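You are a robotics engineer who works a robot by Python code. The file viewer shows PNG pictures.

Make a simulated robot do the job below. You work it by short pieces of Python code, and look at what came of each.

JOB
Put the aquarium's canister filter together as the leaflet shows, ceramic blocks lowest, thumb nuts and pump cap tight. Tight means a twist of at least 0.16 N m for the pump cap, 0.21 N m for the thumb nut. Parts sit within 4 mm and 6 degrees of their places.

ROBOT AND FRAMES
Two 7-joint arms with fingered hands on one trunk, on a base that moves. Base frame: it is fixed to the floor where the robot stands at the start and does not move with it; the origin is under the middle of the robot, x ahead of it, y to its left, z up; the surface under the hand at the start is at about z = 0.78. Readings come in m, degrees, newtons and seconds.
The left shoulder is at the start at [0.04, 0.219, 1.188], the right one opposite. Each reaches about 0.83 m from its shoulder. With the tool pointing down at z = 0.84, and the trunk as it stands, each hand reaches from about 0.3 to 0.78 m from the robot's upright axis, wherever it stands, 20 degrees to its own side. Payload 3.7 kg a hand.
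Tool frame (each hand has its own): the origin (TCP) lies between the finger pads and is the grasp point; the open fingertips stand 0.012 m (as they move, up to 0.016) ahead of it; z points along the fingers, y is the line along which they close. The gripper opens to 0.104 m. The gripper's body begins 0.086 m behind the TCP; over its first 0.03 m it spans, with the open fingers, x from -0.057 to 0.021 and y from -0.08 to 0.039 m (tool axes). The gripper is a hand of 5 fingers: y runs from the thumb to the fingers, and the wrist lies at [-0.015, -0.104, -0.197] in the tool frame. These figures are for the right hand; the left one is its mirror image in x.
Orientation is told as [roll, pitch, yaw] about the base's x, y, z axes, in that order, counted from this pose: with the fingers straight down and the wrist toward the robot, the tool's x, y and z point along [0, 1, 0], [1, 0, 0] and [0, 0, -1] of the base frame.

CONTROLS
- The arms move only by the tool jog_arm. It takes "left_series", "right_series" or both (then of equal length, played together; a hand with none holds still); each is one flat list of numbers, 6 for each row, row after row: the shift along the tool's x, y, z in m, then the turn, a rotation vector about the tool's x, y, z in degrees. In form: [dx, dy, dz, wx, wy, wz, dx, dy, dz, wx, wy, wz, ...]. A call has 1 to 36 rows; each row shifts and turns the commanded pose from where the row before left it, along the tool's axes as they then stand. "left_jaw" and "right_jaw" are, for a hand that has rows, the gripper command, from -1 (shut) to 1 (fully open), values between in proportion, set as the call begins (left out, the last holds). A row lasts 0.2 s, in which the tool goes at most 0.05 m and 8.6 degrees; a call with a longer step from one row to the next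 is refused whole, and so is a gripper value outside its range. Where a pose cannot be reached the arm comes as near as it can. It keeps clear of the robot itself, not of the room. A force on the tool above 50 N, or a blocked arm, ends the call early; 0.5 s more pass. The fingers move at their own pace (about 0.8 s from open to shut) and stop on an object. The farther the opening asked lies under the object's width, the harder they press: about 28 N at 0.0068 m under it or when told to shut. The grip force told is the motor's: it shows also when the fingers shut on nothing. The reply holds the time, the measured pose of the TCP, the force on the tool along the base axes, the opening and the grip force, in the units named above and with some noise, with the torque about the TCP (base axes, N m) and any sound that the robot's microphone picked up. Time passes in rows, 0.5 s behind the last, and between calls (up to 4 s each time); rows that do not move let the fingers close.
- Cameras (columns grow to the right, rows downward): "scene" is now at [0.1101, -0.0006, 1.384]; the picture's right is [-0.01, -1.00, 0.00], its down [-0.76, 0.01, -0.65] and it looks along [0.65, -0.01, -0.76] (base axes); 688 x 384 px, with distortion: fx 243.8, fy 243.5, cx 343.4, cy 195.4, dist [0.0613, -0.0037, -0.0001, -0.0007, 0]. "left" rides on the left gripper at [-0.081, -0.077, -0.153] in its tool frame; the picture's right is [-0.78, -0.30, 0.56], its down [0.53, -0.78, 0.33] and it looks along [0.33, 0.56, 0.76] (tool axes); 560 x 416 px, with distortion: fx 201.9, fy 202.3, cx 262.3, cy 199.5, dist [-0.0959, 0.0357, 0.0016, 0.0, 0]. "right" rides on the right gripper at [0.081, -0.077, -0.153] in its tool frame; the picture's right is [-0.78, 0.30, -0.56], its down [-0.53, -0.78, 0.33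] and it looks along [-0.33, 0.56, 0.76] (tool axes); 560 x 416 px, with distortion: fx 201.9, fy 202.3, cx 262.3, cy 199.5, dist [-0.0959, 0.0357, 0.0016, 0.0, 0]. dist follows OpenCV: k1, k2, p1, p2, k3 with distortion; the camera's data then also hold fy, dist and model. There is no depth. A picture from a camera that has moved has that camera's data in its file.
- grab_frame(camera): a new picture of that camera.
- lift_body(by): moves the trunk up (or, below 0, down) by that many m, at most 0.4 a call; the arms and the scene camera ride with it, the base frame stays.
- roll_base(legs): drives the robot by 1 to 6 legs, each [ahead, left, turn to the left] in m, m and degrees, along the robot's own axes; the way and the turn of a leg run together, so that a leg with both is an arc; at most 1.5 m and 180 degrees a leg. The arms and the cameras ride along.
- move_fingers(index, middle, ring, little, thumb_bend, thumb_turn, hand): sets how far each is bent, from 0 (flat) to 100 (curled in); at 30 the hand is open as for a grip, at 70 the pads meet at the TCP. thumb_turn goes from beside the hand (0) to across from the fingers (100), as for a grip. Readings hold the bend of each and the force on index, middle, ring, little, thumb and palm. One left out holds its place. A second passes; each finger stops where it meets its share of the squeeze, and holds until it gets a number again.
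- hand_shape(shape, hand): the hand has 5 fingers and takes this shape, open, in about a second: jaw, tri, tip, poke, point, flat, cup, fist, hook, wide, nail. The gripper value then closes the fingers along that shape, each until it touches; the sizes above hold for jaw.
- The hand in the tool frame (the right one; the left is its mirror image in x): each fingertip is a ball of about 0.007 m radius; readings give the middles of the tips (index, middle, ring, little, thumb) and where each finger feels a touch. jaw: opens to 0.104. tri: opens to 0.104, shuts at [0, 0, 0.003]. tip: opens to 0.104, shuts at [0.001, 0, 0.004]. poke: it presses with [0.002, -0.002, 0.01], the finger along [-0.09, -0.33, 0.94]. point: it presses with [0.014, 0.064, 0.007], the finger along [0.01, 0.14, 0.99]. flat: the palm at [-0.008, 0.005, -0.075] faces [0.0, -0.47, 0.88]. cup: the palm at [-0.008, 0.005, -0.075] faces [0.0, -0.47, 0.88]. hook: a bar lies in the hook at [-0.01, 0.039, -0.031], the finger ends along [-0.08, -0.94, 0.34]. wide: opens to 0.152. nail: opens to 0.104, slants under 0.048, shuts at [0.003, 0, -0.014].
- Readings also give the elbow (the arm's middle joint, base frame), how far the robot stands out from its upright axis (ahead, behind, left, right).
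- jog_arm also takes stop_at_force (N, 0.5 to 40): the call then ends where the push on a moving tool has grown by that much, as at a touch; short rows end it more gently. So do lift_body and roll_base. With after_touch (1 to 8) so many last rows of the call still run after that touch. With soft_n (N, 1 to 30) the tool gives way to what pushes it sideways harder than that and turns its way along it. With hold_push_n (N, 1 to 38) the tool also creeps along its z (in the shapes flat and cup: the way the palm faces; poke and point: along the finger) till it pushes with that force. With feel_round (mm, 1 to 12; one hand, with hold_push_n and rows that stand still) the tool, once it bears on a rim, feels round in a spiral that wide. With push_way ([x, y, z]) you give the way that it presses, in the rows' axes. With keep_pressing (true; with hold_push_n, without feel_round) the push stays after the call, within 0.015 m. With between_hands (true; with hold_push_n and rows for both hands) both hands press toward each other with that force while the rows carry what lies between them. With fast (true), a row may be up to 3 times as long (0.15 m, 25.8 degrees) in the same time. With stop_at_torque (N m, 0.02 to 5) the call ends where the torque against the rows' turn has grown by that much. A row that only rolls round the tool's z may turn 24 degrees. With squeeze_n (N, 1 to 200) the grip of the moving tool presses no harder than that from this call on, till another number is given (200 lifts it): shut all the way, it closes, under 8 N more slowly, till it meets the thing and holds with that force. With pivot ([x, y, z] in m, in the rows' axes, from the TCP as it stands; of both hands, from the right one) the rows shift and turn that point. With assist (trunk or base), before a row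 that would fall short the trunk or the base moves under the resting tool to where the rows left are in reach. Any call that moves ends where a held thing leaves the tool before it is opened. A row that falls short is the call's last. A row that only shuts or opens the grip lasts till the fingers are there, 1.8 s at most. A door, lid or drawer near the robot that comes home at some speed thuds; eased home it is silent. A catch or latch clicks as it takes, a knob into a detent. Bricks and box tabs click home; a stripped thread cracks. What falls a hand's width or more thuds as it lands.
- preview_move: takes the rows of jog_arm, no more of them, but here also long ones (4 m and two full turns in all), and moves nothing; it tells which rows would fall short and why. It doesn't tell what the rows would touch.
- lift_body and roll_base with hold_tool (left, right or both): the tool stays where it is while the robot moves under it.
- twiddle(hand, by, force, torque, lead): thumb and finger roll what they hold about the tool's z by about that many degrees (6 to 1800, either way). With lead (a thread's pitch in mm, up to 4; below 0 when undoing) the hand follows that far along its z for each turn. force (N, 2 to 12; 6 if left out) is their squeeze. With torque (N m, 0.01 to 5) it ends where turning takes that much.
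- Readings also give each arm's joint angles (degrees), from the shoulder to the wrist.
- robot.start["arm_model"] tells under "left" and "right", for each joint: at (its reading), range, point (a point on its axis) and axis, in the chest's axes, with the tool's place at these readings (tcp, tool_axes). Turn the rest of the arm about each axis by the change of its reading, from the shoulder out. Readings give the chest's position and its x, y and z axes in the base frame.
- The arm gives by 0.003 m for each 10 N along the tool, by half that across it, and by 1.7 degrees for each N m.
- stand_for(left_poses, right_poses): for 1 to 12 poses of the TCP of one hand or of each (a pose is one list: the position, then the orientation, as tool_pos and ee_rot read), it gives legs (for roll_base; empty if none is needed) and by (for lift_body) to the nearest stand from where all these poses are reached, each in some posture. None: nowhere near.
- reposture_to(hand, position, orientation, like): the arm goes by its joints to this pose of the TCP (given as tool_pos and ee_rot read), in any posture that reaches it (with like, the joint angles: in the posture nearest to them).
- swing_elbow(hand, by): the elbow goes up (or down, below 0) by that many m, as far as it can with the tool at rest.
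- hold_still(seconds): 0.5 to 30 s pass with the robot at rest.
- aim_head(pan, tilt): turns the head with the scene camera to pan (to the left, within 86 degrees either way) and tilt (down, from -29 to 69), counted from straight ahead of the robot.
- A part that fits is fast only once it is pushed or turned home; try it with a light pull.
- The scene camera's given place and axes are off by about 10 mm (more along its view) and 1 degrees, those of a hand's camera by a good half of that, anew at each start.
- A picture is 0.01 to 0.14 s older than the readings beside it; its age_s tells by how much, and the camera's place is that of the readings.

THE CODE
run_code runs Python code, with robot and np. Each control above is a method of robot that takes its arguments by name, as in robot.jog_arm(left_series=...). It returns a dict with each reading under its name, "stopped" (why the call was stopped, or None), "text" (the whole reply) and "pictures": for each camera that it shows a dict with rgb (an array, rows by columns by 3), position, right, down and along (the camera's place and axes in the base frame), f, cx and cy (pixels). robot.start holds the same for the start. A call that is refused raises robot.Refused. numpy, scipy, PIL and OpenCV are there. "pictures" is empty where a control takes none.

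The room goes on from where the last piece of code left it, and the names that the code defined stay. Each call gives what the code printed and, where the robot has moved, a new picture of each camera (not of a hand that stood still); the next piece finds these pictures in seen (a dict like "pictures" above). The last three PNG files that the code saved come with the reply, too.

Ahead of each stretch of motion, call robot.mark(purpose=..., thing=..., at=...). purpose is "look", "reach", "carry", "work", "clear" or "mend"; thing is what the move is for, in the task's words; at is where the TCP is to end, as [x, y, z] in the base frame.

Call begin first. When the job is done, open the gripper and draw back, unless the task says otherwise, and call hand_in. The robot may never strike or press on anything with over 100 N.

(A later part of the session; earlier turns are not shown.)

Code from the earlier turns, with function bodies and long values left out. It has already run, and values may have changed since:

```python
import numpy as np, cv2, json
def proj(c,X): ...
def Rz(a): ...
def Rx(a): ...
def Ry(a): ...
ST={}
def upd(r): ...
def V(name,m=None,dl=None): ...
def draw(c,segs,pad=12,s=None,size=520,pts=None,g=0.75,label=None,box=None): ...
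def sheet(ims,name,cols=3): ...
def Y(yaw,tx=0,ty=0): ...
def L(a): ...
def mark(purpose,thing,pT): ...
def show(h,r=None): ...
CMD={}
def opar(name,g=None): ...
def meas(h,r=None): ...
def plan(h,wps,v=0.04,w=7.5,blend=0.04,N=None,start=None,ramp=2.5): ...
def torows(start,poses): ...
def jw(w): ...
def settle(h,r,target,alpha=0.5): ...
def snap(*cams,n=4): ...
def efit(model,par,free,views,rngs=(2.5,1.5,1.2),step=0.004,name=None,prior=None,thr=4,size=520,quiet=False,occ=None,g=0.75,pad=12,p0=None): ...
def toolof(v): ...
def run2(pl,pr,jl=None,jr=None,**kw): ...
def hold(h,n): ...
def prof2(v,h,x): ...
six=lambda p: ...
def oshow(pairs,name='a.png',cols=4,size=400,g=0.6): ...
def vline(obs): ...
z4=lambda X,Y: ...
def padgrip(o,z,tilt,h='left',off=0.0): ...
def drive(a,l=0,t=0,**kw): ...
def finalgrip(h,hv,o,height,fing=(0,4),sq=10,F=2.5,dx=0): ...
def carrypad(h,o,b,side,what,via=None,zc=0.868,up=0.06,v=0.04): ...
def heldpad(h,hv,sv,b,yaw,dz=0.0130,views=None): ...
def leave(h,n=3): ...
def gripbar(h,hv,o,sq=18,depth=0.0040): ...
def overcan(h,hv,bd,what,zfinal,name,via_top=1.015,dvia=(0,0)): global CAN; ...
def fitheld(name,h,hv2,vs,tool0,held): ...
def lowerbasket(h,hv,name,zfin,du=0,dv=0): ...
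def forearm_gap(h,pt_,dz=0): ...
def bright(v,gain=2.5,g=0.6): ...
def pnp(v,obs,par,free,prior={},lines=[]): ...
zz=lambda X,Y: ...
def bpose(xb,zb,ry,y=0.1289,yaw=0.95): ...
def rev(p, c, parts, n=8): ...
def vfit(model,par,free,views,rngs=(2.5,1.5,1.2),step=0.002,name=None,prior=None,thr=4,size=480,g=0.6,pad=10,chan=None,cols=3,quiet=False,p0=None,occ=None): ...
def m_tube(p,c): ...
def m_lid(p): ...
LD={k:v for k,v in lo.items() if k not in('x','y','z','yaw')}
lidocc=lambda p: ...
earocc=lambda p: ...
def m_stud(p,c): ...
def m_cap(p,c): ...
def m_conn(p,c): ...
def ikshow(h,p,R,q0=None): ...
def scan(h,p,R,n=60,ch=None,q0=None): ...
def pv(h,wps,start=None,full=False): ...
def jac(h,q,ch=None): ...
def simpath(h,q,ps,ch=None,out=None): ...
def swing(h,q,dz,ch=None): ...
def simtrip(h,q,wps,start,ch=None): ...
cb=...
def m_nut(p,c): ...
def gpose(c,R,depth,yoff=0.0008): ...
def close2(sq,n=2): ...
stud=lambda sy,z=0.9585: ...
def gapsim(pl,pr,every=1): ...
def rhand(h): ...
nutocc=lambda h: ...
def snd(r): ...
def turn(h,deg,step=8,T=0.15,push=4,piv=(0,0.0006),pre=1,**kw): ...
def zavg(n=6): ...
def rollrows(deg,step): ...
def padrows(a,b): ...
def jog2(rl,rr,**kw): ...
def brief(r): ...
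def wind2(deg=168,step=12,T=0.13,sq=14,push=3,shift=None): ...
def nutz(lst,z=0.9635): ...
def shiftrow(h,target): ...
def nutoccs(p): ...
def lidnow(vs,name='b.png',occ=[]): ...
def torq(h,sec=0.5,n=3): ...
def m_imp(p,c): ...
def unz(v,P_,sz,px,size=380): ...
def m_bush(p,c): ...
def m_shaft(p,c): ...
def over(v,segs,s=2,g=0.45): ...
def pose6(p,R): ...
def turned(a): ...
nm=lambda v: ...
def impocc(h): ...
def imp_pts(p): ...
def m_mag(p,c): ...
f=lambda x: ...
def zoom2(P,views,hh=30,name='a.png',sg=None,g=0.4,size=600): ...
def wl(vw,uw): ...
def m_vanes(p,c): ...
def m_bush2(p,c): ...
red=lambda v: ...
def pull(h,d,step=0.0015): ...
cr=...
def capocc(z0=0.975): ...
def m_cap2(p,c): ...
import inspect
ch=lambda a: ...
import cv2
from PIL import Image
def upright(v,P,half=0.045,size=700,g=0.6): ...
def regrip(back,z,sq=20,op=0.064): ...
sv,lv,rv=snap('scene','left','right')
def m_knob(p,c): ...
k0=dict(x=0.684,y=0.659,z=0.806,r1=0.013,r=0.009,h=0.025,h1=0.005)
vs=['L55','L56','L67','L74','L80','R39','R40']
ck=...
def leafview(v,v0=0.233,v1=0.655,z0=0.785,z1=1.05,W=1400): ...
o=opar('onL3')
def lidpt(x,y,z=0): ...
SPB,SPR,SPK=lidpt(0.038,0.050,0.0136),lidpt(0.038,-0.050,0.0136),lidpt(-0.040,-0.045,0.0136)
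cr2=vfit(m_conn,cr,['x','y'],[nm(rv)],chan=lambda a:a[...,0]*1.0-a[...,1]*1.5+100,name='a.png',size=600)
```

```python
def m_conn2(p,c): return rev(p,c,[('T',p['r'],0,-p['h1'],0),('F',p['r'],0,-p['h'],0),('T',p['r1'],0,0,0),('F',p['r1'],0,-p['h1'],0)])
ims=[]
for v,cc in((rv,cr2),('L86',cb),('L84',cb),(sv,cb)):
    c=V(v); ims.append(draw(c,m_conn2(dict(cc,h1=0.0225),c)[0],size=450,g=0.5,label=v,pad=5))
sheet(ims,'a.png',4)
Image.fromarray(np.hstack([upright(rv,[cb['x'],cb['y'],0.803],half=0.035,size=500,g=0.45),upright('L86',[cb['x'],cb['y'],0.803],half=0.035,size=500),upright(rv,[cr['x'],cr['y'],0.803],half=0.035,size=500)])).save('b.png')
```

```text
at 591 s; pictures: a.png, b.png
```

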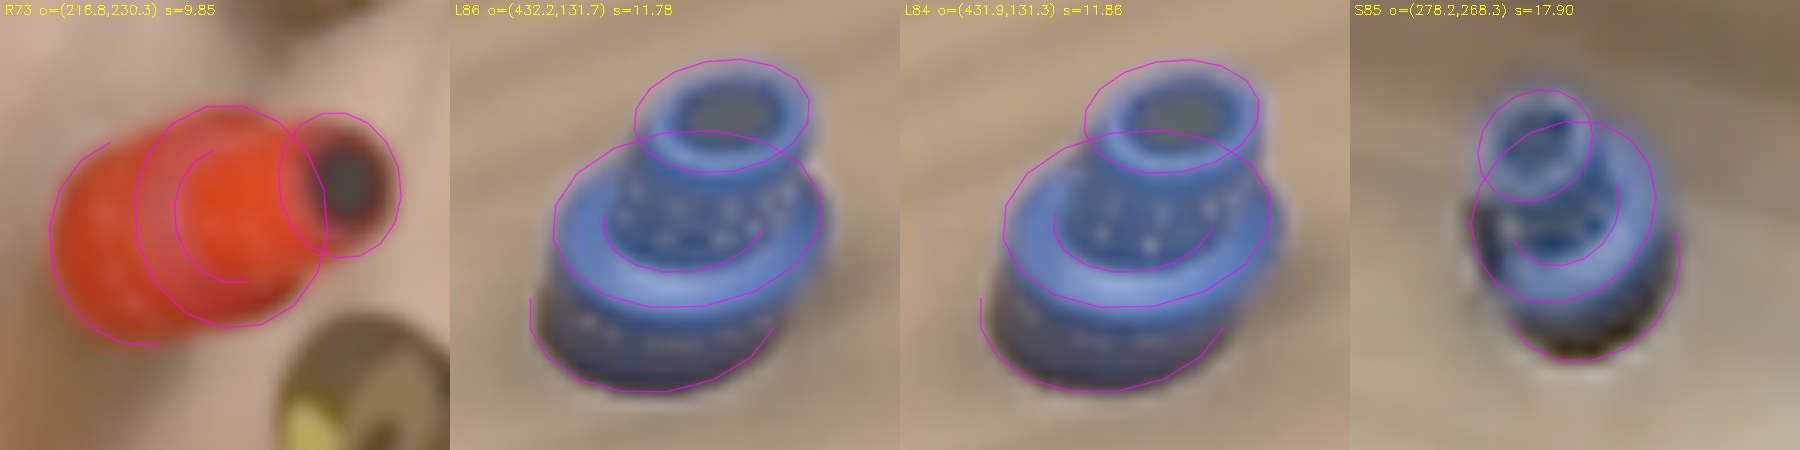

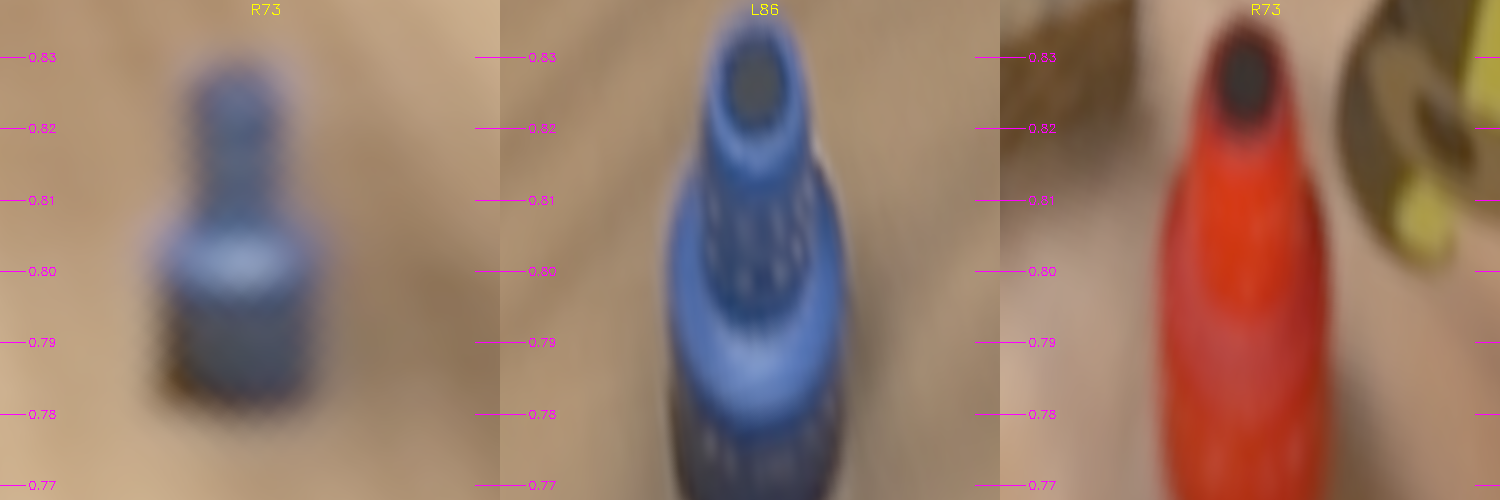

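```python
def topview(v,P,z,half=0.08,size=600,g=0.7):
    c=V(v); a=np.linspace(half,-half,size); Vv,U=np.meshgrid(a,a); Q=np.stack([P[0]+U,P[1]+Vv,0*U+z],-1)
    m=proj(c,Q.reshape(-1,3)).reshape(size,size,2).astype(np.float32)
    im=(np.clip(cv2.remap(c['rgb'].astype(np.float32),m[...,0],m[...,1],cv2.INTER_CUBIC)/255,0,1)**g*255).astype(np.uint8).copy()
    px=lambda p:(int((P[1]+half-p[1])/(2*half)*size),int((P[0]+half-p[0])/(2*half)*size))
    return im,px,size/(2*half)
ims=[]
for v in('L88','R73','S85'):
    im,px,s=topview(v,[0.59,-0.08],0.799)
    Rr=Y(92); pg=np.array([cr2['x'],cr2['y'],0.8])
    for t in([0.0087,0.0229,0],[-0.0091,0.0222,0],[0,-0.0224,0],[0.0087,0.03,0],[-0.0091,0.03,0]):
        cv2.circle(im,px(pg+Rr@t),int(0.008*s),(255,0,255),1)
    cv2.circle(im,px(pg),int(0.0122*s),(0,255,255),1)
    ims.append(im)
Image.fromarray(np.hstack(ims)).save('a.png')
```

```text
at 591 s; pictures: a.png
```

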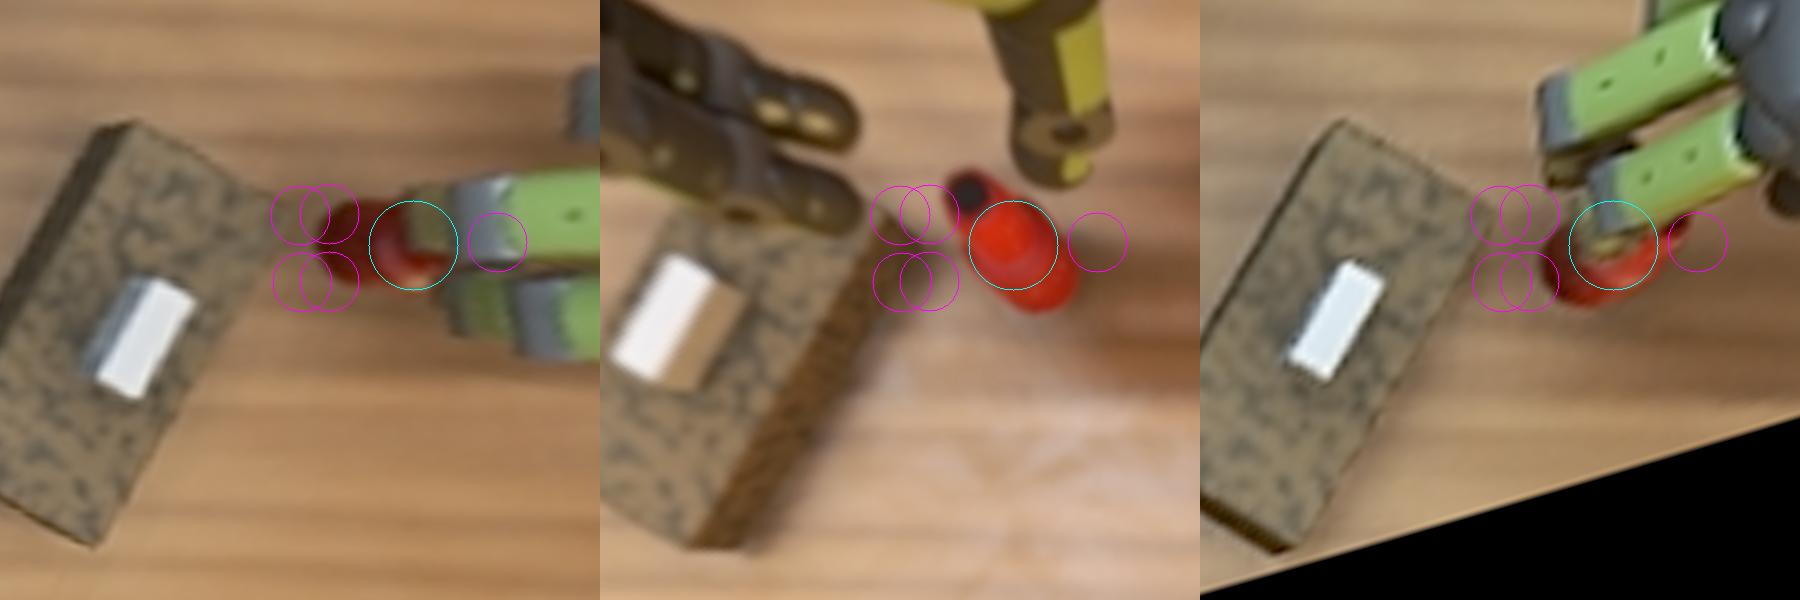

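```python
CMD['left']=meas('left'); CMD['right']=meas('right')
print('right')
pgr=gpose([cr2['x'],cr2['y'],0.7965],Y(92),0,0.001)
qr=simtrip('right',ST['right_joint angles'],[(pgr,Y(92)),(pgr+[0,0,0.05],Y(88)),(np.array([0.70,-0.06,1.0]),Y(35)),(np.array([SPR[0],SPR[1],1.0]),Y(3)),(np.array([SPR[0],SPR[1],0.963]),Y(3)),(np.array([SPR[0],SPR[1],1.03]),Y(3)),(np.array([0.66,-0.15,1.03]),Y(30))],CMD['right'])
print('left')
for yb,yk in((-30,-10),(-15,5),(-45,-20)):
    print(yb,yk)
    ql=simtrip('left',ST['left_joint angles'],[(CMD['left'][0]+[0,0,0.04],Y(-67)),(np.array([0.64,0.32,0.98]),Y(yb)),(np.array([cb['x'],cb['y'],0.80]),Y(yb)),(np.array([cb['x'],cb['y'],0.90]),Y(yb)),(np.array([0.68,0.27,1.01]),Y(-15)),(np.array([SPB[0],SPB[1],1.0]),Y(-12)),(np.array([SPB[0],SPB[1],0.963]),Y(-12)),(np.array([SPB[0],SPB[1],1.03]),Y(-12)),(np.array([0.67,0.35,1.02]),Y(-10)),(np.array([ck['x'],ck['y'],0.86]),Y(yk)),(np.array([ck['x'],ck['y'],0.80]),Y(yk)),(np.array([0.66,0.5,0.93]),Y(yk)),(np.array([0.64,0.2,1.02]),Y(-40)),(np.array([SPK[0],SPK[1],1.0]),Y(-50)),(np.array([SPK[0],SPK[1],0.963]),Y(-50))],CMD['left'])
```

```text
right
   [ 0.605 -0.111  0.8  ] [ 0.  0. 92.] [  55   98 -103  122  118  -31  -87] elbow [ 0.47 -0.36  1.2 ] maxstep 2.0
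   [ 0.605 -0.111  0.85 ] [ 0.  0. 88.] [ 57 106 -98 129 116 -36 -78] elbow [ 0.43 -0.36  1.22] maxstep 3.0
   [ 0.7  -0.06  1.  ] [ 0.  0. 35.] [ 61 104 -62 144  77 -50  28] elbow [ 0.44 -0.36  1.23] maxstep 11.0
   [0.755 0.073 1.   ] [0. 0. 3.] [  67   52  -63  137   49 -105   83] elbow [ 0.66 -0.23  1.12] maxstep 9.0
   [0.755 0.073 0.963] [0. 0. 3.] [  63   53  -67  137   42 -101   83] elbow [ 0.65 -0.23  1.1 ] maxstep 3.0
   [0.755 0.073 1.03 ] [0. 0. 3.] [  71   51  -60  136   54 -108   82] elbow [ 0.67 -0.22  1.13] maxstep 3.0
   [ 0.66 -0.15  1.03] [ 0.  0. 30.] [ 67 129 -68 142 102 -44   0] elbow [ 0.32 -0.34  1.27] maxstep 11.0
left
-30 -10
   [0.719 0.126 1.027] [  0.   0. -67.] [ 93  12 -87 100  89 -56   7] elbow [0.59 0.5  1.21] maxstep 2.0
   [0.64 0.32 0.98] [  0.   0. -30.] [ 91  51 -94 137  61 -61  49] elbow [0.44 0.66 1.19] maxstep 5.0
   [0.615 0.35  0.8  ] [  0.   0. -30.] [  65   55 -106  128   24  -45   53] elbow [0.41 0.66 1.1 ] maxstep 4.0
   [0.615 0.35  0.9  ] [  0.   0. -30.] [  80   59 -102  138   44  -52   48] elbow [0.4  0.67 1.15] maxstep 4.0
   [0.68 0.27 1.01] [  0.   0. -15.] [ 93  34 -89 130  59 -76  71] elbow [0.52 0.6  1.21] maxstep 4.0
   [0.763 0.173 1.   ] [  0.   0. -12.] [ 92  11 -90 106  57 -76  72] elbow [0.59 0.49 1.2 ] maxstep 4.0
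   [0.763 0.173 0.963] [  0.   0. -12.] [ 88  11 -94 105  52 -74  74] elbow [0.59 0.49 1.18] maxstep 2.0
   [0.763 0.173 1.03 ] [  0.   0. -12.] [ 95  11 -88 105  61 -78  71] elbow [0.59 0.49 1.22] maxstep 2.0
   [0.67 0.35 1.02] [  0.   0. -10.] [ 93  49 -87 134  63 -74  64] elbow [0.45 0.65 1.2 ] maxstep 4.0
   [0.688 0.66  0.86 ] [  0.   0. -10.] [ 76  75 -98  93  92 -32 -11] elbow [0.31 0.69 1.16] maxstep 6.0
   [0.688 0.66  0.8  ] [  0.   0. -10.] [  70   71 -100   86   95  -24  -15] elbow [0.33 0.69 1.14] maxstep 2.0
   [0.66 0.5  0.93] [  0.   0. -10.] [ 83  75 -95 126  60 -49  36] elbow [0.32 0.69 1.18] maxstep 7.0
   [0.64 0.2  1.02] [  0.   0. -40.] [ 94  27 -87 131  66 -68  55] elbow [0.55 0.57 1.21] maxstep 4.0
   [0.678 0.084 1.   ] [  0.   0. -50.] [ 91   6 -89 110  66 -63  46] elbow [0.6  0.47 1.2 ] maxstep 3.0
   [0.678 0.084 0.963] [  0.   0. -50.] [ 87   6 -93 110  60 -60  48] elbow [0.6  0.47 1.17] maxstep 3.0
-15 5
   [0.719 0.126 1.027] [  0.   0. -67.] [ 93  12 -87 100  89 -56   7] elbow [0.59 0.5  1.21] maxstep 2.0
   [0.64 0.32 0.98] [  0.   0. -15.] [ 92  47 -95 140  53 -71  71] elbow [0.47 0.64 1.2 ] maxstep 7.0
   [0.615 0.35  0.8  ] [  0.   0. -15.] [  66   51 -110  130   14  -57   75] elbow [0.42 0.65 1.1 ] maxstep 4.0
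   [0.615 0.35  0.9  ] [  0.   0. -15.] [  81   55 -105  142   34  -64   70] elbow [0.42 0.66 1.15] maxstep 4.0
   [0.68 0.27 1.01] [  0.   0. -15.] [ 96  34 -92 130  60 -74  72] elbow [0.52 0.6  1.22] maxstep 4.0
   [0.763 0.173 1.   ] [  0.   0. -12.] [ 94  11 -93 106  58 -74  74] elbow [0.59 0.49 1.21] maxstep 4.0
   [0.763 0.173 0.963] [  0.   0. -12.] [ 90  11 -96 105  53 -72  75] elbow [0.59 0.49 1.19] maxstep 2.0
   [0.763 0.173 1.03 ] [  0.   0. -12.] [ 97  11 -90 105  62 -76  72] elbow [0.59 0.49 1.23] maxstep 2.0
   [0.67 0.35 1.02] [  0.   0. -10.] [ 96  50 -91 134  63 -73  65] elbow [0.45 0.65 1.21] maxstep 4.0
   [0.688 0.66  0.86 ] [0. 0. 5.] [  80   76 -103   99   68  -33   25] elbow [0.31 0.69 1.17] maxstep 4.0
   [0.688 0.66  0.8  ] [0. 0. 5.] [  73   71 -105   93   61  -25   31] elbow [0.33 0.69 1.15] maxstep 2.0
   [0.66 0.5  0.93] [0. 0. 5.] [ 82  72 -96 130  49 -59  59] elbow [0.33 0.69 1.17] maxstep 4.0
   [0.64 0.2  1.02] [  0.   0. -40.] [ 94  27 -88 131  66 -67  55] elbow [0.55 0.57 1.21] maxstep 3.0
   [0.678 0.084 1.   ] [  0.   0. -50.] [ 92   6 -90 110  66 -62  47] elbow [0.6  0.47 1.2 ] maxstep 3.0
   [0.678 0.084 0.963] [  0.   0. -50.] [ 88   6 -94 110  60 -60  48] elbow [0.6  0.47 1.18] maxstep 3.0
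-45 -20
   [0.719 0.126 1.027] [  0.   0. -67.] [ 93  12 -87 100  89 -56   7] elbow [0.59 0.5  1.21] maxstep 2.0
   [0.64 0.32 0.98] [  0.   0. -45.] [ 90  53 -93 133  73 -53  25] elbow [0.43 0.66 1.19] maxstep 4.0
   [0.615 0.35  0.8  ] [  0.   0. -45.] [  65   56 -104  123   42  -35   25] elbow [0.4  0.66 1.1 ] maxstep 3.0
   [0.615 0.35  0.9  ] [  0.   0. -45.] [  80   60 -100  134   60  -44   22] elbow [0.39 0.68 1.16] maxstep 3.0
   [0.68 0.27 1.01] [  0.   0. -15.] [ 91  34 -87 130  58 -78  70] elbow [0.52 0.6  1.2 ] maxstep 7.0
   [0.763 0.173 1.   ] [  0.   0. -12.] [ 90  11 -89 106  56 -78  71] elbow [0.59 0.49 1.19] maxstep 4.0
   [0.763 0.173 0.963] [  0.   0. -12.] [ 86  11 -92 105  51 -75  73] elbow [0.59 0.49 1.17] maxstep 2.0
   [0.763 0.173 1.03 ] [  0.   0. -12.] [ 93  11 -86 105  60 -80  70] elbow [0.59 0.49 1.21] maxstep 2.0
   [0.67 0.35 1.02] [  0.   0. -10.] [ 91  49 -85 134  62 -76  63] elbow [0.45 0.65 1.2 ] maxstep 4.0
   [0.688 0.66  0.86 ] [  0.   0. -20.] [ 72  74 -92  88 106 -37 -33] elbow [0.32 0.69 1.16] maxstep 7.0
   [0.688 0.66  0.8  ] [  0.   0. -20.] [ 65  69 -93  82 110 -30 -40] elbow [0.34 0.68 1.13] maxstep 2.0
   [0.66 0.5  0.93] [  0.   0. -20.] [ 82  75 -94 123  71 -46  18] elbow [0.31 0.69 1.17] maxstep 7.0
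   [0.64 0.2  1.02] [  0.   0. -40.] [ 92  27 -86 131  66 -69  54] elbow [0.55 0.57 1.2 ] maxstep 4.0
   [0.678 0.084 1.   ] [  0.   0. -50.] [ 90   6 -89 110  65 -63  46] elbow [0.6  0.47 1.19] maxstep 3.0
   [0.678 0.084 0.963] [  0.   0. -50.] [ 86   6 -92 110  60 -61  47] elbow [0.6  0.47 1.17] maxstep 3.0
at 591 s; pictures: none, as the robot has not moved
```

```python
CMD['left']=meas('left'); CMD['right']=meas('right')
YB=Y(-50); hb=gpose([cb['x'],cb['y'],0.7965],YB,0,0.001)+[0,0,0.052]
p0,R0_=CMD['left']
pl=hold('left',2)+plan('left',[(p0+[0,0,0.05],R0_,0.02),(np.array([0.645,0.285,1.02]),Y(-55),0.08),(hb+[0,0,0.03],YB,0.03),(hb,YB)],v=0.035)
pr=hold('right',2)+plan('right',[(pgr,Y(92))],v=0.008,ramp=2)
print(len(pl),len(pr))
for p,R in pl: print(p.round(3),end=' ')
print()
simtrip('right',ST['right_joint angles'],[(pgr,Y(92)),(pgr+[0,0,0.06],Y(90)),(np.array([0.70,-0.06,1.0]),Y(68)),(np.array([SPR[0],SPR[1],1.0]),Y(55)),(np.array([SPR[0],SPR[1],0.963]),Y(55)),(np.array([SPR[0],SPR[1],1.03]),Y(55)),(np.array([0.68,-0.17,1.03]),Y(60))],CMD['right'])
mark('reach','blue and red connectors',hb)
r=run2(pl,pr,jl=0.066)
sv,lv,rv=snap('scene','left','right')
chb=lambda a:a[...,2]*1.5-a[...,0]*1.5+120
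chr_=lambda a:a[...,0]*1.0-a[...,1]*1.5+100
cb2=vfit(m_conn,cb,['x','y'],[nm(lv)],chan=chb,size=500); ims=vfit.ims
cr3=vfit(m_conn,cr2,['x','y'],[nm(rv)],chan=chr_,size=500); sheet(ims+vfit.ims,'a.png',2)
p,R=toolof(rv); print('red in tool',R.T@(np.array([cr3['x'],cr3['y'],cr3['z']])-p))
```

```text
16 10
[0.719 0.126 0.987] [0.719 0.126 0.987] [0.719 0.126 0.994] [0.719 0.126 1.014] [0.711 0.143 1.036] [0.697 0.173 1.032] [0.683 0.204 1.029] [0.669 0.234 1.024] [0.656 0.262 1.013] [0.644 0.288 0.994] [0.634 0.308 0.969] [0.627 0.323 0.94 ] [0.621 0.338 0.91 ] [0.615 0.349 0.879] [0.615 0.351 0.859] [0.615 0.351 0.852] 
   [ 0.605 -0.111  0.8  ] [ 0.  0. 92.] [  55   98 -103  122  118  -31  -87] elbow [ 0.47 -0.36  1.2 ] maxstep 2.0
   [ 0.605 -0.111  0.86 ] [ 0.  0. 90.] [ 58 107 -96 129 117 -39 -79] elbow [ 0.43 -0.36  1.22] maxstep 2.0
   [ 0.7  -0.06  1.  ] [ 0.  0. 68.] [ 66 100 -67 132 109 -53 -27] elbow [ 0.46 -0.36  1.21] maxstep 6.0
   [0.755 0.073 1.   ] [ 0.  0. 55.] [ 69  68 -65 129  75 -65  21] elbow [ 0.61 -0.29  1.15] maxstep 7.0
   [0.755 0.073 0.963] [ 0.  0. 55.] [ 65  68 -67 129  69 -60  21] elbow [ 0.61 -0.29  1.14] maxstep 3.0
   [0.755 0.073 1.03 ] [ 0.  0. 55.] [ 73  67 -62 129  80 -69  21] elbow [ 0.62 -0.29  1.16] maxstep 3.0
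   [ 0.68 -0.17  1.03] [ 0.  0. 60.] [ 73 118 -72 125 124 -60 -45] elbow [ 0.36 -0.36  1.23] maxstep 6.0
left t 596.1 p [0.6175 0.3516 0.8492] rpy [  0.1   0.1 -50.5] F [-0.1  0.2  1.3] M [-0.03 -0.01 -0.03] w 0.0663 g 0.0 ff [0.1, 0.1, 0.0, 0.0, 0.0, 0.1] bend [44.0, 44.0, 95.0, 96.0, 45.0, 99.0]
   q [71.4, 58.2, -100.5, 127.3, 58.3, -39.2, 11.7] elbow [0.397 0.672 1.13 ] chest [0.3175 0.1534 1.1901] stopped: None
    right_touch : [None, [-0.0094, 0.0385, 0.0013], None, None, None]
    left joints allow a turn about the tool's z of : [200.0, -90.0]
    right joints allow a turn about the tool's z of : [20.0, -200.0]
   err mm [ 2.8  0.3 -2.1] deg [ 0.07 -0.05 -0.55]
right t 596.1 p [ 0.6053 -0.1105  0.8018] rpy [-0.1 -0.7 92.1] F [-1.2 -3.   7.8] M [ 0.3  -0.07 -0.03] w 0.0316 g 0.0 ff [0.0, 8.1, 0.0, 0.1, 0.0, 0.1] bend [58.0, 56.0, 95.0, 96.0, 58.0, 100.0]
   q [55.1, 98.7, -103.6, 121.8, 120.5, -31.0, -90.0] elbow [ 0.468 -0.357  1.204] chest [0.3175 0.1534 1.1901] stopped: None
   err mm [0.1 0.7 1.6] deg [ 0.69 -0.12  0.14]
views ['S86', 'L89', 'R74']
{'x': (0.6145, 0.2), 'y': (0.3503, 0.12)} med 0.26 n 60
{'x': (0.6043, 0.14), 'y': (-0.1105, 0.13)} med 0.26 n 62
red in tool [-0.0003589   0.0005227  -0.02358493]
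at 596 s; pictures: scene, right, left, a.png
```

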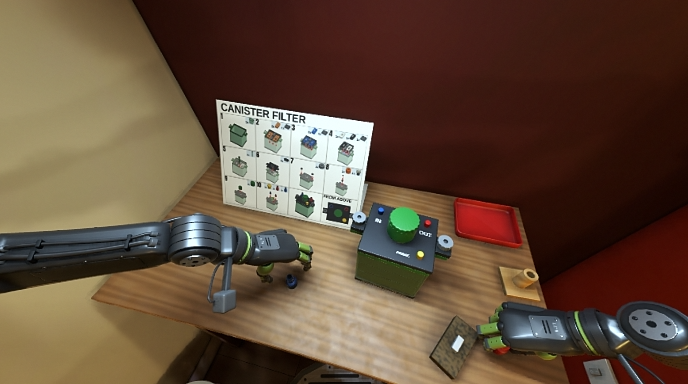

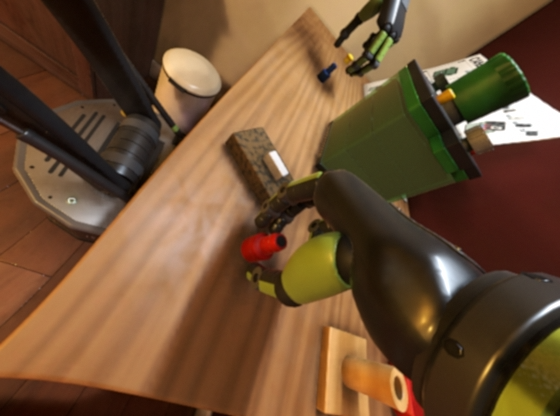

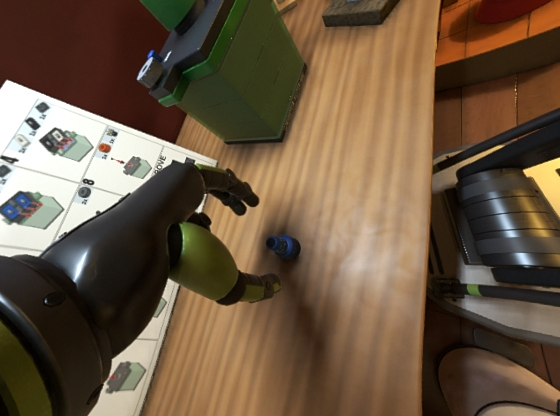

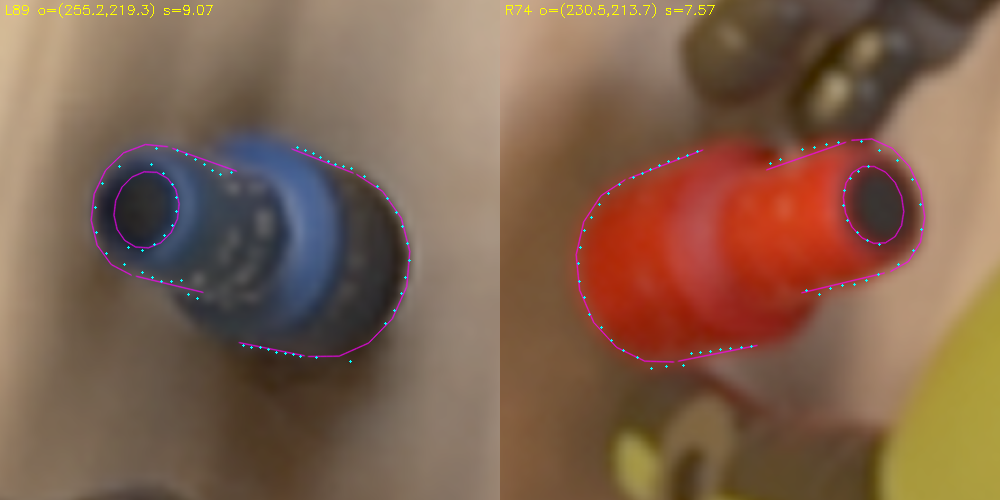

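```python
ims=[]
for v in('S85',sv,'R73',rv):
    im,px,s=topview(v,[0.58,-0.05],0.799,size=450)
    cv2.circle(im,px([cr3['x'],cr3['y']]),int(0.0122*s),(0,255,255),1)
    ims.append(im)
Image.fromarray(np.hstack(ims)).save('a.png')
print(ST['right_fingertips'])
```

```text
[[0.0087, 0.0229, 0.0035], [-0.0092, 0.0246, 0.0052], [-0.0256, -0.0071, -0.0545], [-0.0369, -0.0077, -0.0622], [-0.0008, -0.0224, 0.0038]]
at 596 s; pictures: a.png
```

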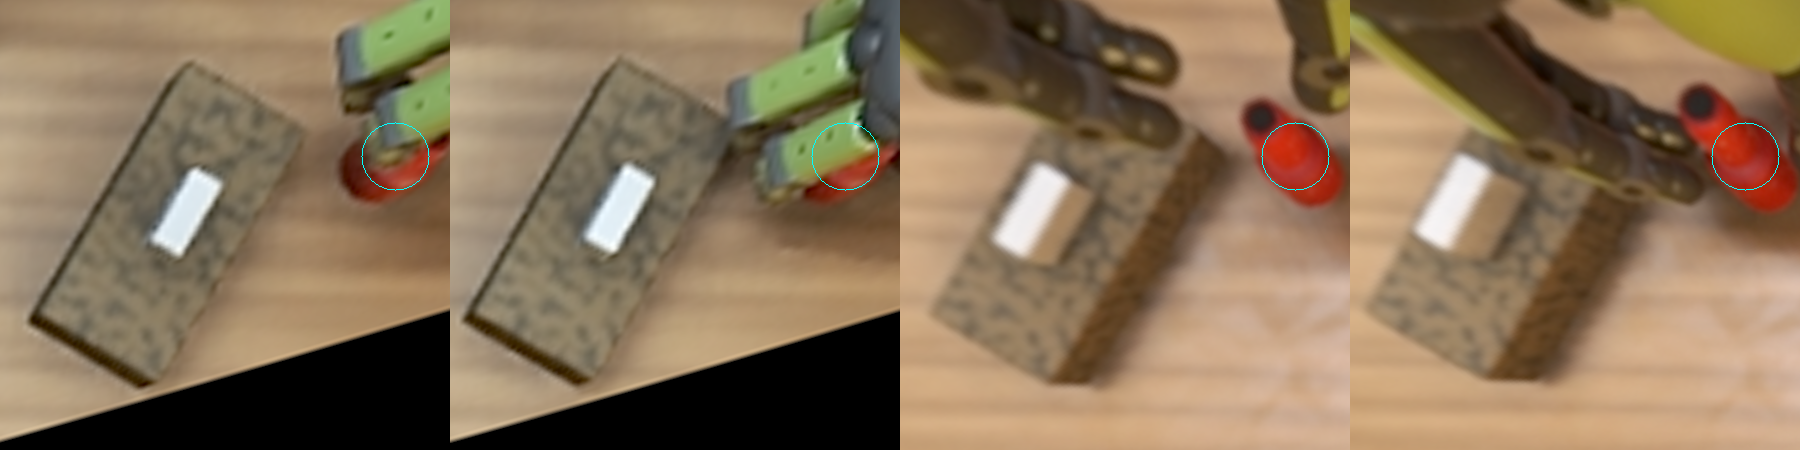

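```python
CMD['left']=meas('left'); CMD['right']=meas('right')
pgb=gpose([cb2['x'],cb2['y'],0.7968],YB,0,0.001)
pl=plan('left',[(pgb+[0,0,0.022],YB,0.01),(pgb,YB)],v=0.009,ramp=2)
pr=[(CMD['right'][0]+[0,0,0.0012],CMD['right'][1])]
print(len(pl))
mark('reach','blue and red connectors',pgb)
n=len(pl); a=dict(left_series=L(torows(CMD['left'],pl)),right_series=L(torows(CMD['right'],pr*n)))
print(robot.preview_move(**a)['text'].split('\n')[0])
r=upd(robot.jog_arm(**a,left_jaw=jw(0.032),right_jaw=-1.0,squeeze_n=24)); show('left',r); settle('left',r,pl[-1]); show('right'); CMD['right']=meas('right'); print(ST['right_fingertips'])
sv,lv,rv=snap('scene','left','right')
cb3=vfit(m_conn,cb2,['x','y'],[nm(lv)],chan=chb,size=500); ims=vfit.ims
p,R=toolof(lv); print('blue in tool',R.T@(np.array([cb3['x'],cb3['y'],cb3['z']])-p))
cr4=vfit(m_conn,dict(cr3,rx=0,ry=0),['x','y','rx','ry'],[nm(rv)],chan=chr_,size=500,prior={'rx':3,'ry':3}); sheet(ims+vfit.ims,'a.png',2)
p,R=toolof(rv); print('red in tool',R.T@(np.array([cr4['x'],cr4['y'],cr4['z']])-p))
```

```text
8
every row is in reach
left t 598.1 p [0.614  0.3517 0.8022] rpy [  0.    0.1 -50.1] F [ 0.6  0.  -0.1] M [-0.02  0.03  0.02] w 0.0333 g 0.1 ff [0.0, 0.0, 0.0, 0.1, 0.0, 0.1] bend [58.0, 58.0, 95.0, 96.0, 57.0, 100.0]
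   q [64.2, 56.2, -101.5, 122.5, 50.4, -35.0, 13.3] elbow [0.4   0.665 1.103] chest [0.318  0.1534 1.1901] stopped: None
    right_touch : [[0.0067, 0.0123, 0.0039], [-0.0069, 0.0122, 0.004], None, None, [0.0012, -0.0105, 0.0035]]
    left joints allow a turn about the tool's z of : [210.0, -100.0]
    right joints allow a turn about the tool's z of : [20.0, -200.0]
   err mm [0.3 0.8 1.8] deg [ 0.1   0.08 -0.04]
right t 598.1 p [ 0.605  -0.1121  0.801 ] rpy [ 0.  -0.2 92.1] F [-0.4 -0.3 -0.1] M [-0.01  0.01  0.04] w 0.0156 g 23.7 ff [10.2, 12.1, 0.0, 0.0, 21.5, 0.0] bend [64.0, 63.0, 100.0, 100.0, 63.0, 100.0]
   q [54.9, 98.5, -103.3, 121.9, 119.2, -31.0, -88.6] elbow [ 0.467 -0.362  1.202] chest [0.318  0.1534 1.1901] stopped: None
[[0.0099, 0.0148, 0.004], [-0.0079, 0.0163, 0.0039], [-0.0253, -0.0066, -0.064], [-0.0358, -0.0074, -0.0702], [0.0009, -0.0149, 0.0027]]
views ['S87', 'L90', 'R75']
{'x': (0.6148, 0.2), 'y': (0.351, 0.11)} med 0.32 n 57
blue in tool [-0.00038406  0.00107183 -0.02388922]
{'x': (0.6047, 0.21), 'y': (-0.109, 0.2), 'rx': (-1.41, 0.46), 'ry': (-0.27, 0.43)} med 0.14 n 50
red in tool [-0.00065002  0.00252152 -0.02505043]
at 598 s; pictures: scene, right, left, a.png
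```

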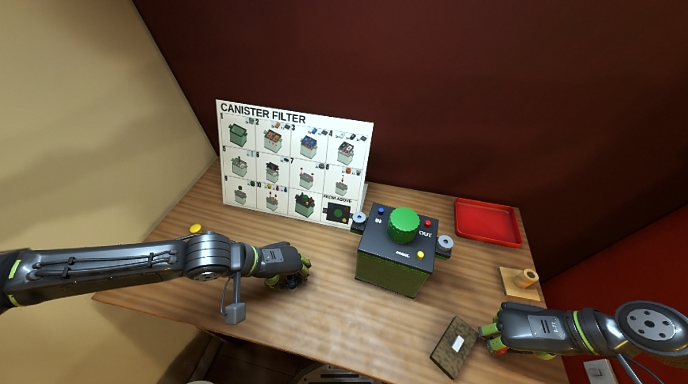

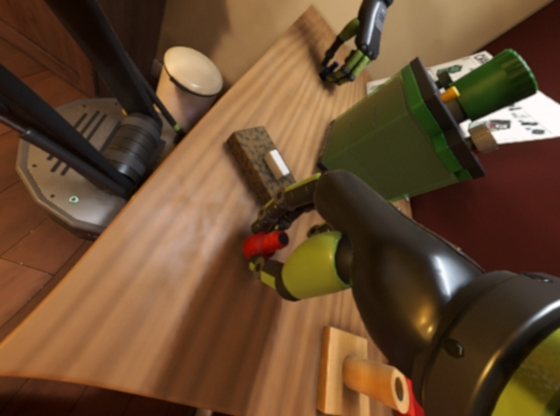

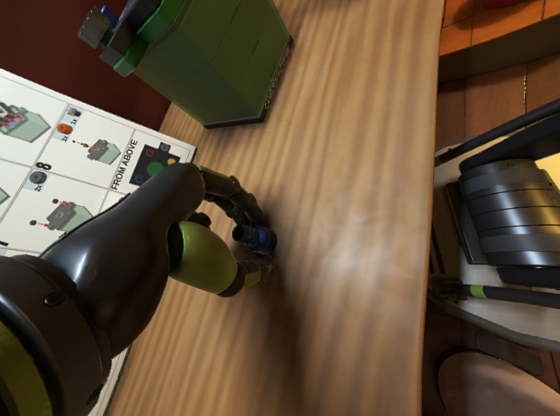

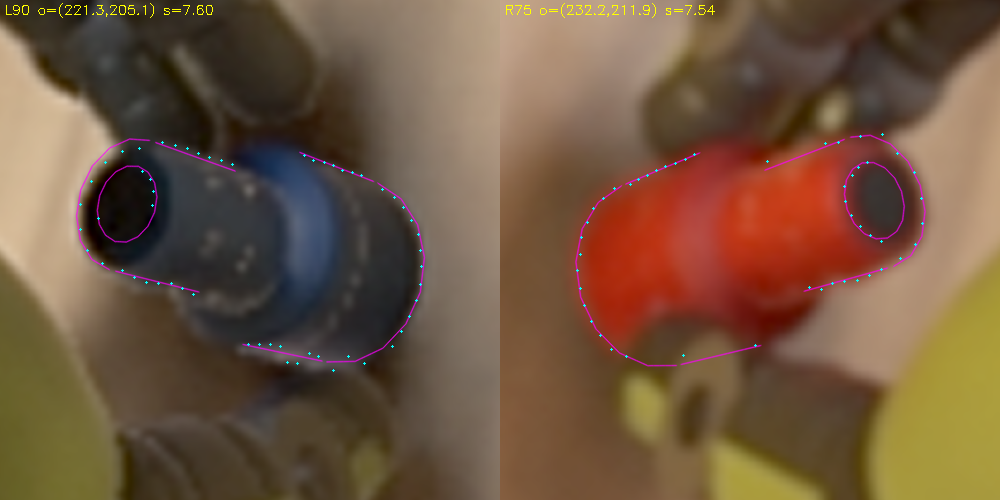

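```python
CMD['left']=meas('left'); CMD['right']=meas('right')
YR=Y(55); p0,R0_=CMD['right']
hr=np.array([SPR[0],SPR[1],0.987])-YR@[-0.0004,0.0014,0]
pr=plan('right',[(p0+[0,0,0.07],R0_,0.04),(np.array([0.69,-0.07,1.005]),Y(70),0.07),(hr+[0,-0.004,0.02],YR,0.02),(hr,YR)],v=0.03,ramp=3)
pl=[(CMD['left'][0]+[0,0,-0.0015],CMD['left'][1])]
for p,R in pr: print(p.round(3),end=' ')
print()
mark('carry','red connector',hr)
n=len(pr); a=dict(left_series=L(torows(CMD['left'],pl*n)),right_series=L(torows(CMD['right'],pr)))
t=robot.preview_move(**a)['text'].split('\n')[0]; assert t.startswith('every row'),t
r=upd(robot.jog_arm(**a,left_jaw=-1.0,squeeze_n=24)); show('left',r); CMD['left']=meas('left'); show('right'); settle('right',r,pr[-1]); print(ST['left_fingertips'],ST['right_fingertips'])
sv,lv,rv=snap('scene','left','right')
zoom2(SPR,[rv,sv],hh=45,name='a.png',g=0.6)
```

```text
[ 0.605 -0.112  0.806] [ 0.605 -0.112  0.821] [ 0.605 -0.112  0.845] [ 0.611 -0.109  0.874] [ 0.624 -0.102  0.901] [ 0.639 -0.095  0.925] [ 0.655 -0.087  0.949] [ 0.671 -0.077  0.972] [ 0.687 -0.06   0.99 ] [ 0.703 -0.037  1.001] [ 0.717 -0.011  1.006] [0.73  0.016 1.006] [0.742 0.043 1.007] [0.752 0.065 1.004] [0.754 0.071 0.992] [0.754 0.072 0.987] 
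left t 601.6 p [0.6135 0.3511 0.7978] rpy [  0.    0.1 -50.1] F [ 0.2 -0.3  1. ] M [-0.01 -0.01  0.03] w 0.0178 g 23.9 ff [9.0, 11.5, 0.1, 0.1, 20.8, 0.1] bend [64.0, 64.0, 100.0, 100.0, 63.0, 100.0]
   q [63.9, 56.1, -101.4, 122.5, 49.9, -35.0, 13.6] elbow [0.399 0.667 1.103] chest [0.3178 0.1552 1.1893] stopped: None
    left_touch : [[-0.0069, 0.0121, 0.003], [0.0076, 0.0121, 0.0028], None, None, [0.0008, -0.0116, 0.0017]]
    right_touch : [[0.0068, 0.0119, 0.0034], [-0.0073, 0.0115, 0.0035], None, None, [0.0006, -0.0108, 0.0026]]
    left joints allow a turn about the tool's z of : [210.0, -100.0]
    right joints allow a turn about the tool's z of : [130.0, -200.0]
right t 601.6 p [0.7537 0.0748 0.9866] rpy [-0.1  0.2 54.9] F [0.4 0.3 0. ] M [ 0.06 -0.03  0.01] w 0.0157 g 23.9 ff [10.4, 12.5, 0.0, 0.0, 21.3, 0.1] bend [64.0, 63.0, 100.0, 100.0, 63.0, 100.0]
   q [65.3, 68.2, -62.8, 130.0, 72.8, -64.1, 21.3] elbow [ 0.61  -0.292  1.143] chest [0.3178 0.1552 1.1893] stopped: None
   err mm [-0.   2.8 -1. ] deg [-0.16  0.03 -0.09]
[[-0.0086, 0.0142, 0.0026], [0.0089, 0.0165, 0.003], [0.0249, -0.0056, -0.0665], [0.0376, -0.0048, -0.07], [-0.0005, -0.0154, 0.0023]] [[0.0099, 0.0148, 0.004], [-0.0079, 0.0163, 0.0039], [-0.026, -0.0044, -0.0657], [-0.0368, -0.0062, -0.0713], [0.0009, -0.0149, 0.0027]]
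views ['S88', 'L91', 'R76']
at 602 s; pictures: scene, right, left, a.png
```

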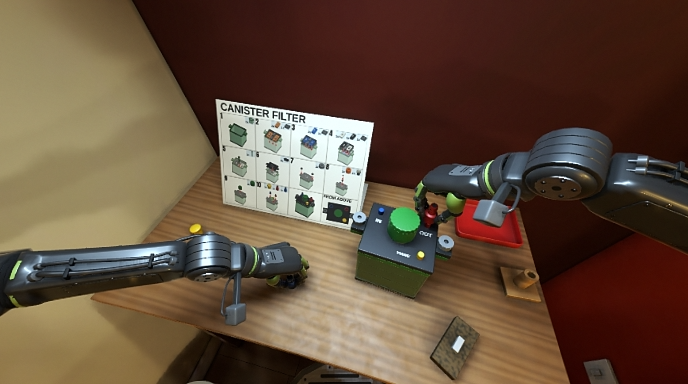

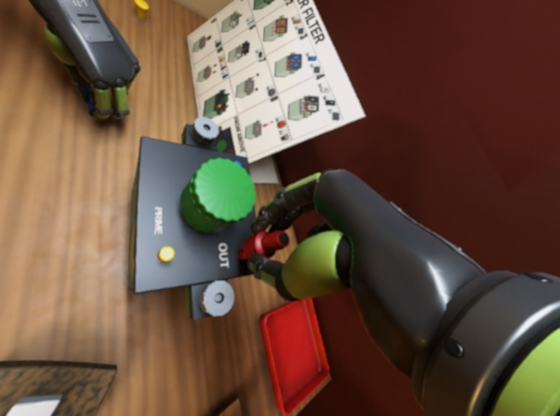

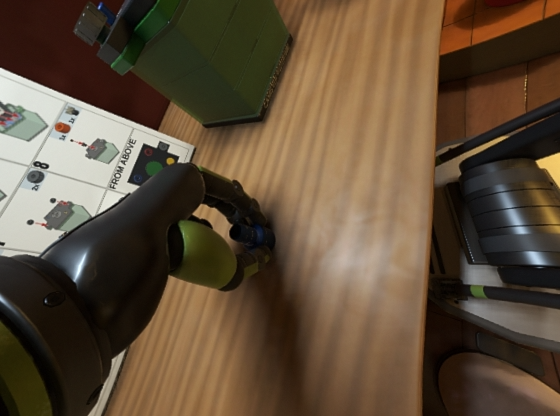

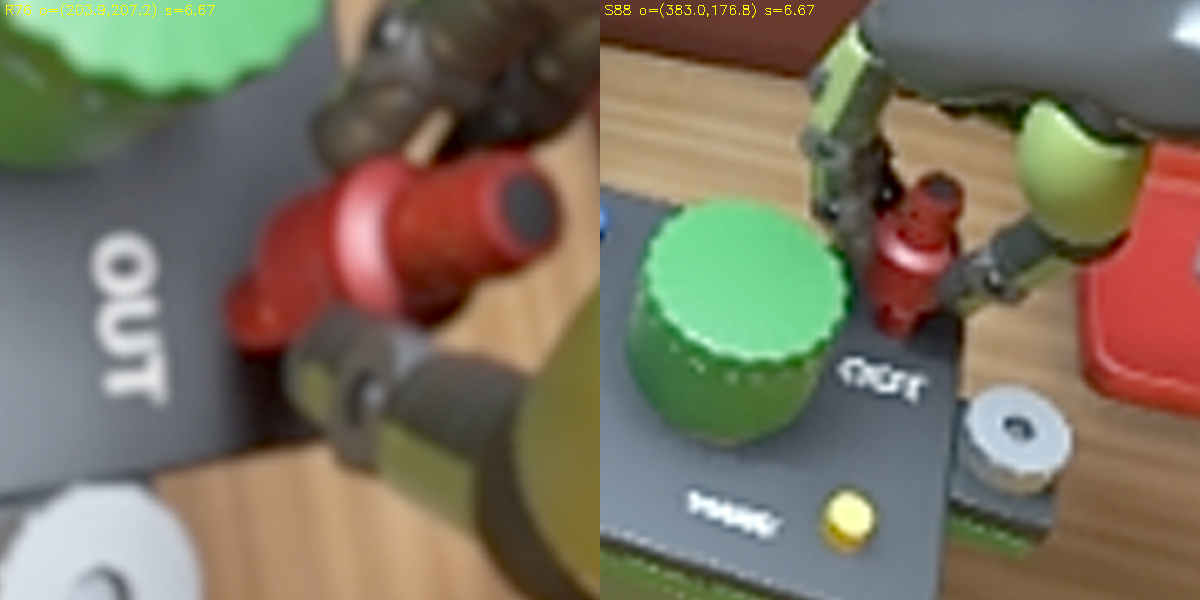

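```python
def m_spig(p,c): return rev(p,c,[('S',p['r'],0.001,p['hv'],0),('F',p['r'],0,0,0)],n=6)
def connocc(cc): return np.array([[cc['x']+0.014*np.cos(a),cc['y']+0.014*np.sin(a),z] for a in np.arange(0,6.28,0.4) for z in(cc['z']-cc['h'],cc['z'])])
def align(v,cc,model,chan,sp,ztool,others=[],extra=[],r=0.0053,hv=0.007):
    p,R=toolof(v); pm,Rm=meas(v[0]=='L' and 'left' or 'right'); print('tool(view)',p.round(4),'meas',pm.round(4))
    t=p+R@[0,0.001,ztool]; c0=dict(cc,x=t[0],y=t[1],z=t[2],rx=0,ry=0)
    c1=vfit(model,c0,['x','y','rx','ry'],[nm(v)],chan=chan,size=600,prior={'rx':3,'ry':3}); ims=vfit.ims
    Rc=Ry(c1['ry'])@Rx(c1['rx']); bot=np.array([c1['x'],c1['y'],c1['z']])+Rc@[0,0,-c1['h']]
    print('bottom',bot.round(4),'in tool',(R.T@(bot-p)).round(4))
    o=dict(opar('onL3')); V(v).pop('gray',None)
    a=efit(m_lid,o,['x','y','z','yaw'],[v],rngs=(3,2,1.5),size=600,g=0.55,occ=nutoccs(o)+[capocc(0.958),connocc(c1)]+extra,name='b.png')
    s=np.array([a['x'],a['y'],a['z']])+Rz(a['yaw'])@[sp[0],sp[1],0]; print('spigot by lid',s.round(4))
    s2=vfit(m_spig,dict(x=s[0],y=s[1],z=s[2],r=r,hv=hv),['x','y'],[nm(v)],chan=chan,size=600,rngs=(2,1.5),step=0.001,pad=14); ims+=vfit.ims
    sheet(ims,'a.png',2)
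    return c1,bot,s,np.array([s2['x'],s2['y'],s2['z']])
print(opar('onL3'))
c1,bot,s1,s2=align(rv,cr4,m_conn,chr_,(0.0377,-0.0498),-0.0250)
print((s1-bot).round(4),(s2-bot).round(4))
```

```text
{'x': 0.7209143504526081, 'y': 0.12609041364673995, 'yaw': -4.3178319058748835, 'L': 0.12613917623283646, 'W': 0.14618077054799367, 'H': 0.009340283067240305, 'll': 0.03629033753801565, 'ly': 0.10248678038848959, 'rh': 0.0052373919705466405, 'hy': 0.08802843248292958, 'rn': 0.023957566040600006, 'ri': 0.01662756772443053, 'hn': 0.022764409241288464, 'bx': 0.037999129514165036, 'by': 0.050184985854441394, 'ox': 0.0381567678486735, 'oy': -0.04997099712995329, 'kx': -0.03998051453758752, 'ky': -0.04497483007148541, 'hs': 0.013579986579791597, 'rb': 0.005477565767257746, 'rk': 0.005851640757257013, 'z': 0.9442851641853398}
tool(view) [0.7541 0.0759 0.9854] meas [0.7539 0.0753 0.986 ]
{'x': (0.7567, 0.25), 'y': (0.0775, 0.16), 'rx': (-2.22, 0.43), 'ry': (2.34, 0.6)} med 0.2 n 46
bottom [0.7549 0.0758 0.9659] in tool [-0.0007  0.0004  0.0195]
{'x': (0.7204, 0.29), 'y': (0.1272, 0.25), 'z': (0.943, 0.52), 'yaw': (-3.89, 0.18)} med 0.18 n 28
spigot by lid [0.7546 0.075  0.943 ]
{'x': (0.7548, 0.31), 'y': (0.0736, 0.23)} med 0.53 n 24
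[-0.0002 -0.0008 -0.023 ] [-0.0001 -0.0022 -0.023 ]
at 602 s; pictures: b.png, a.png
```

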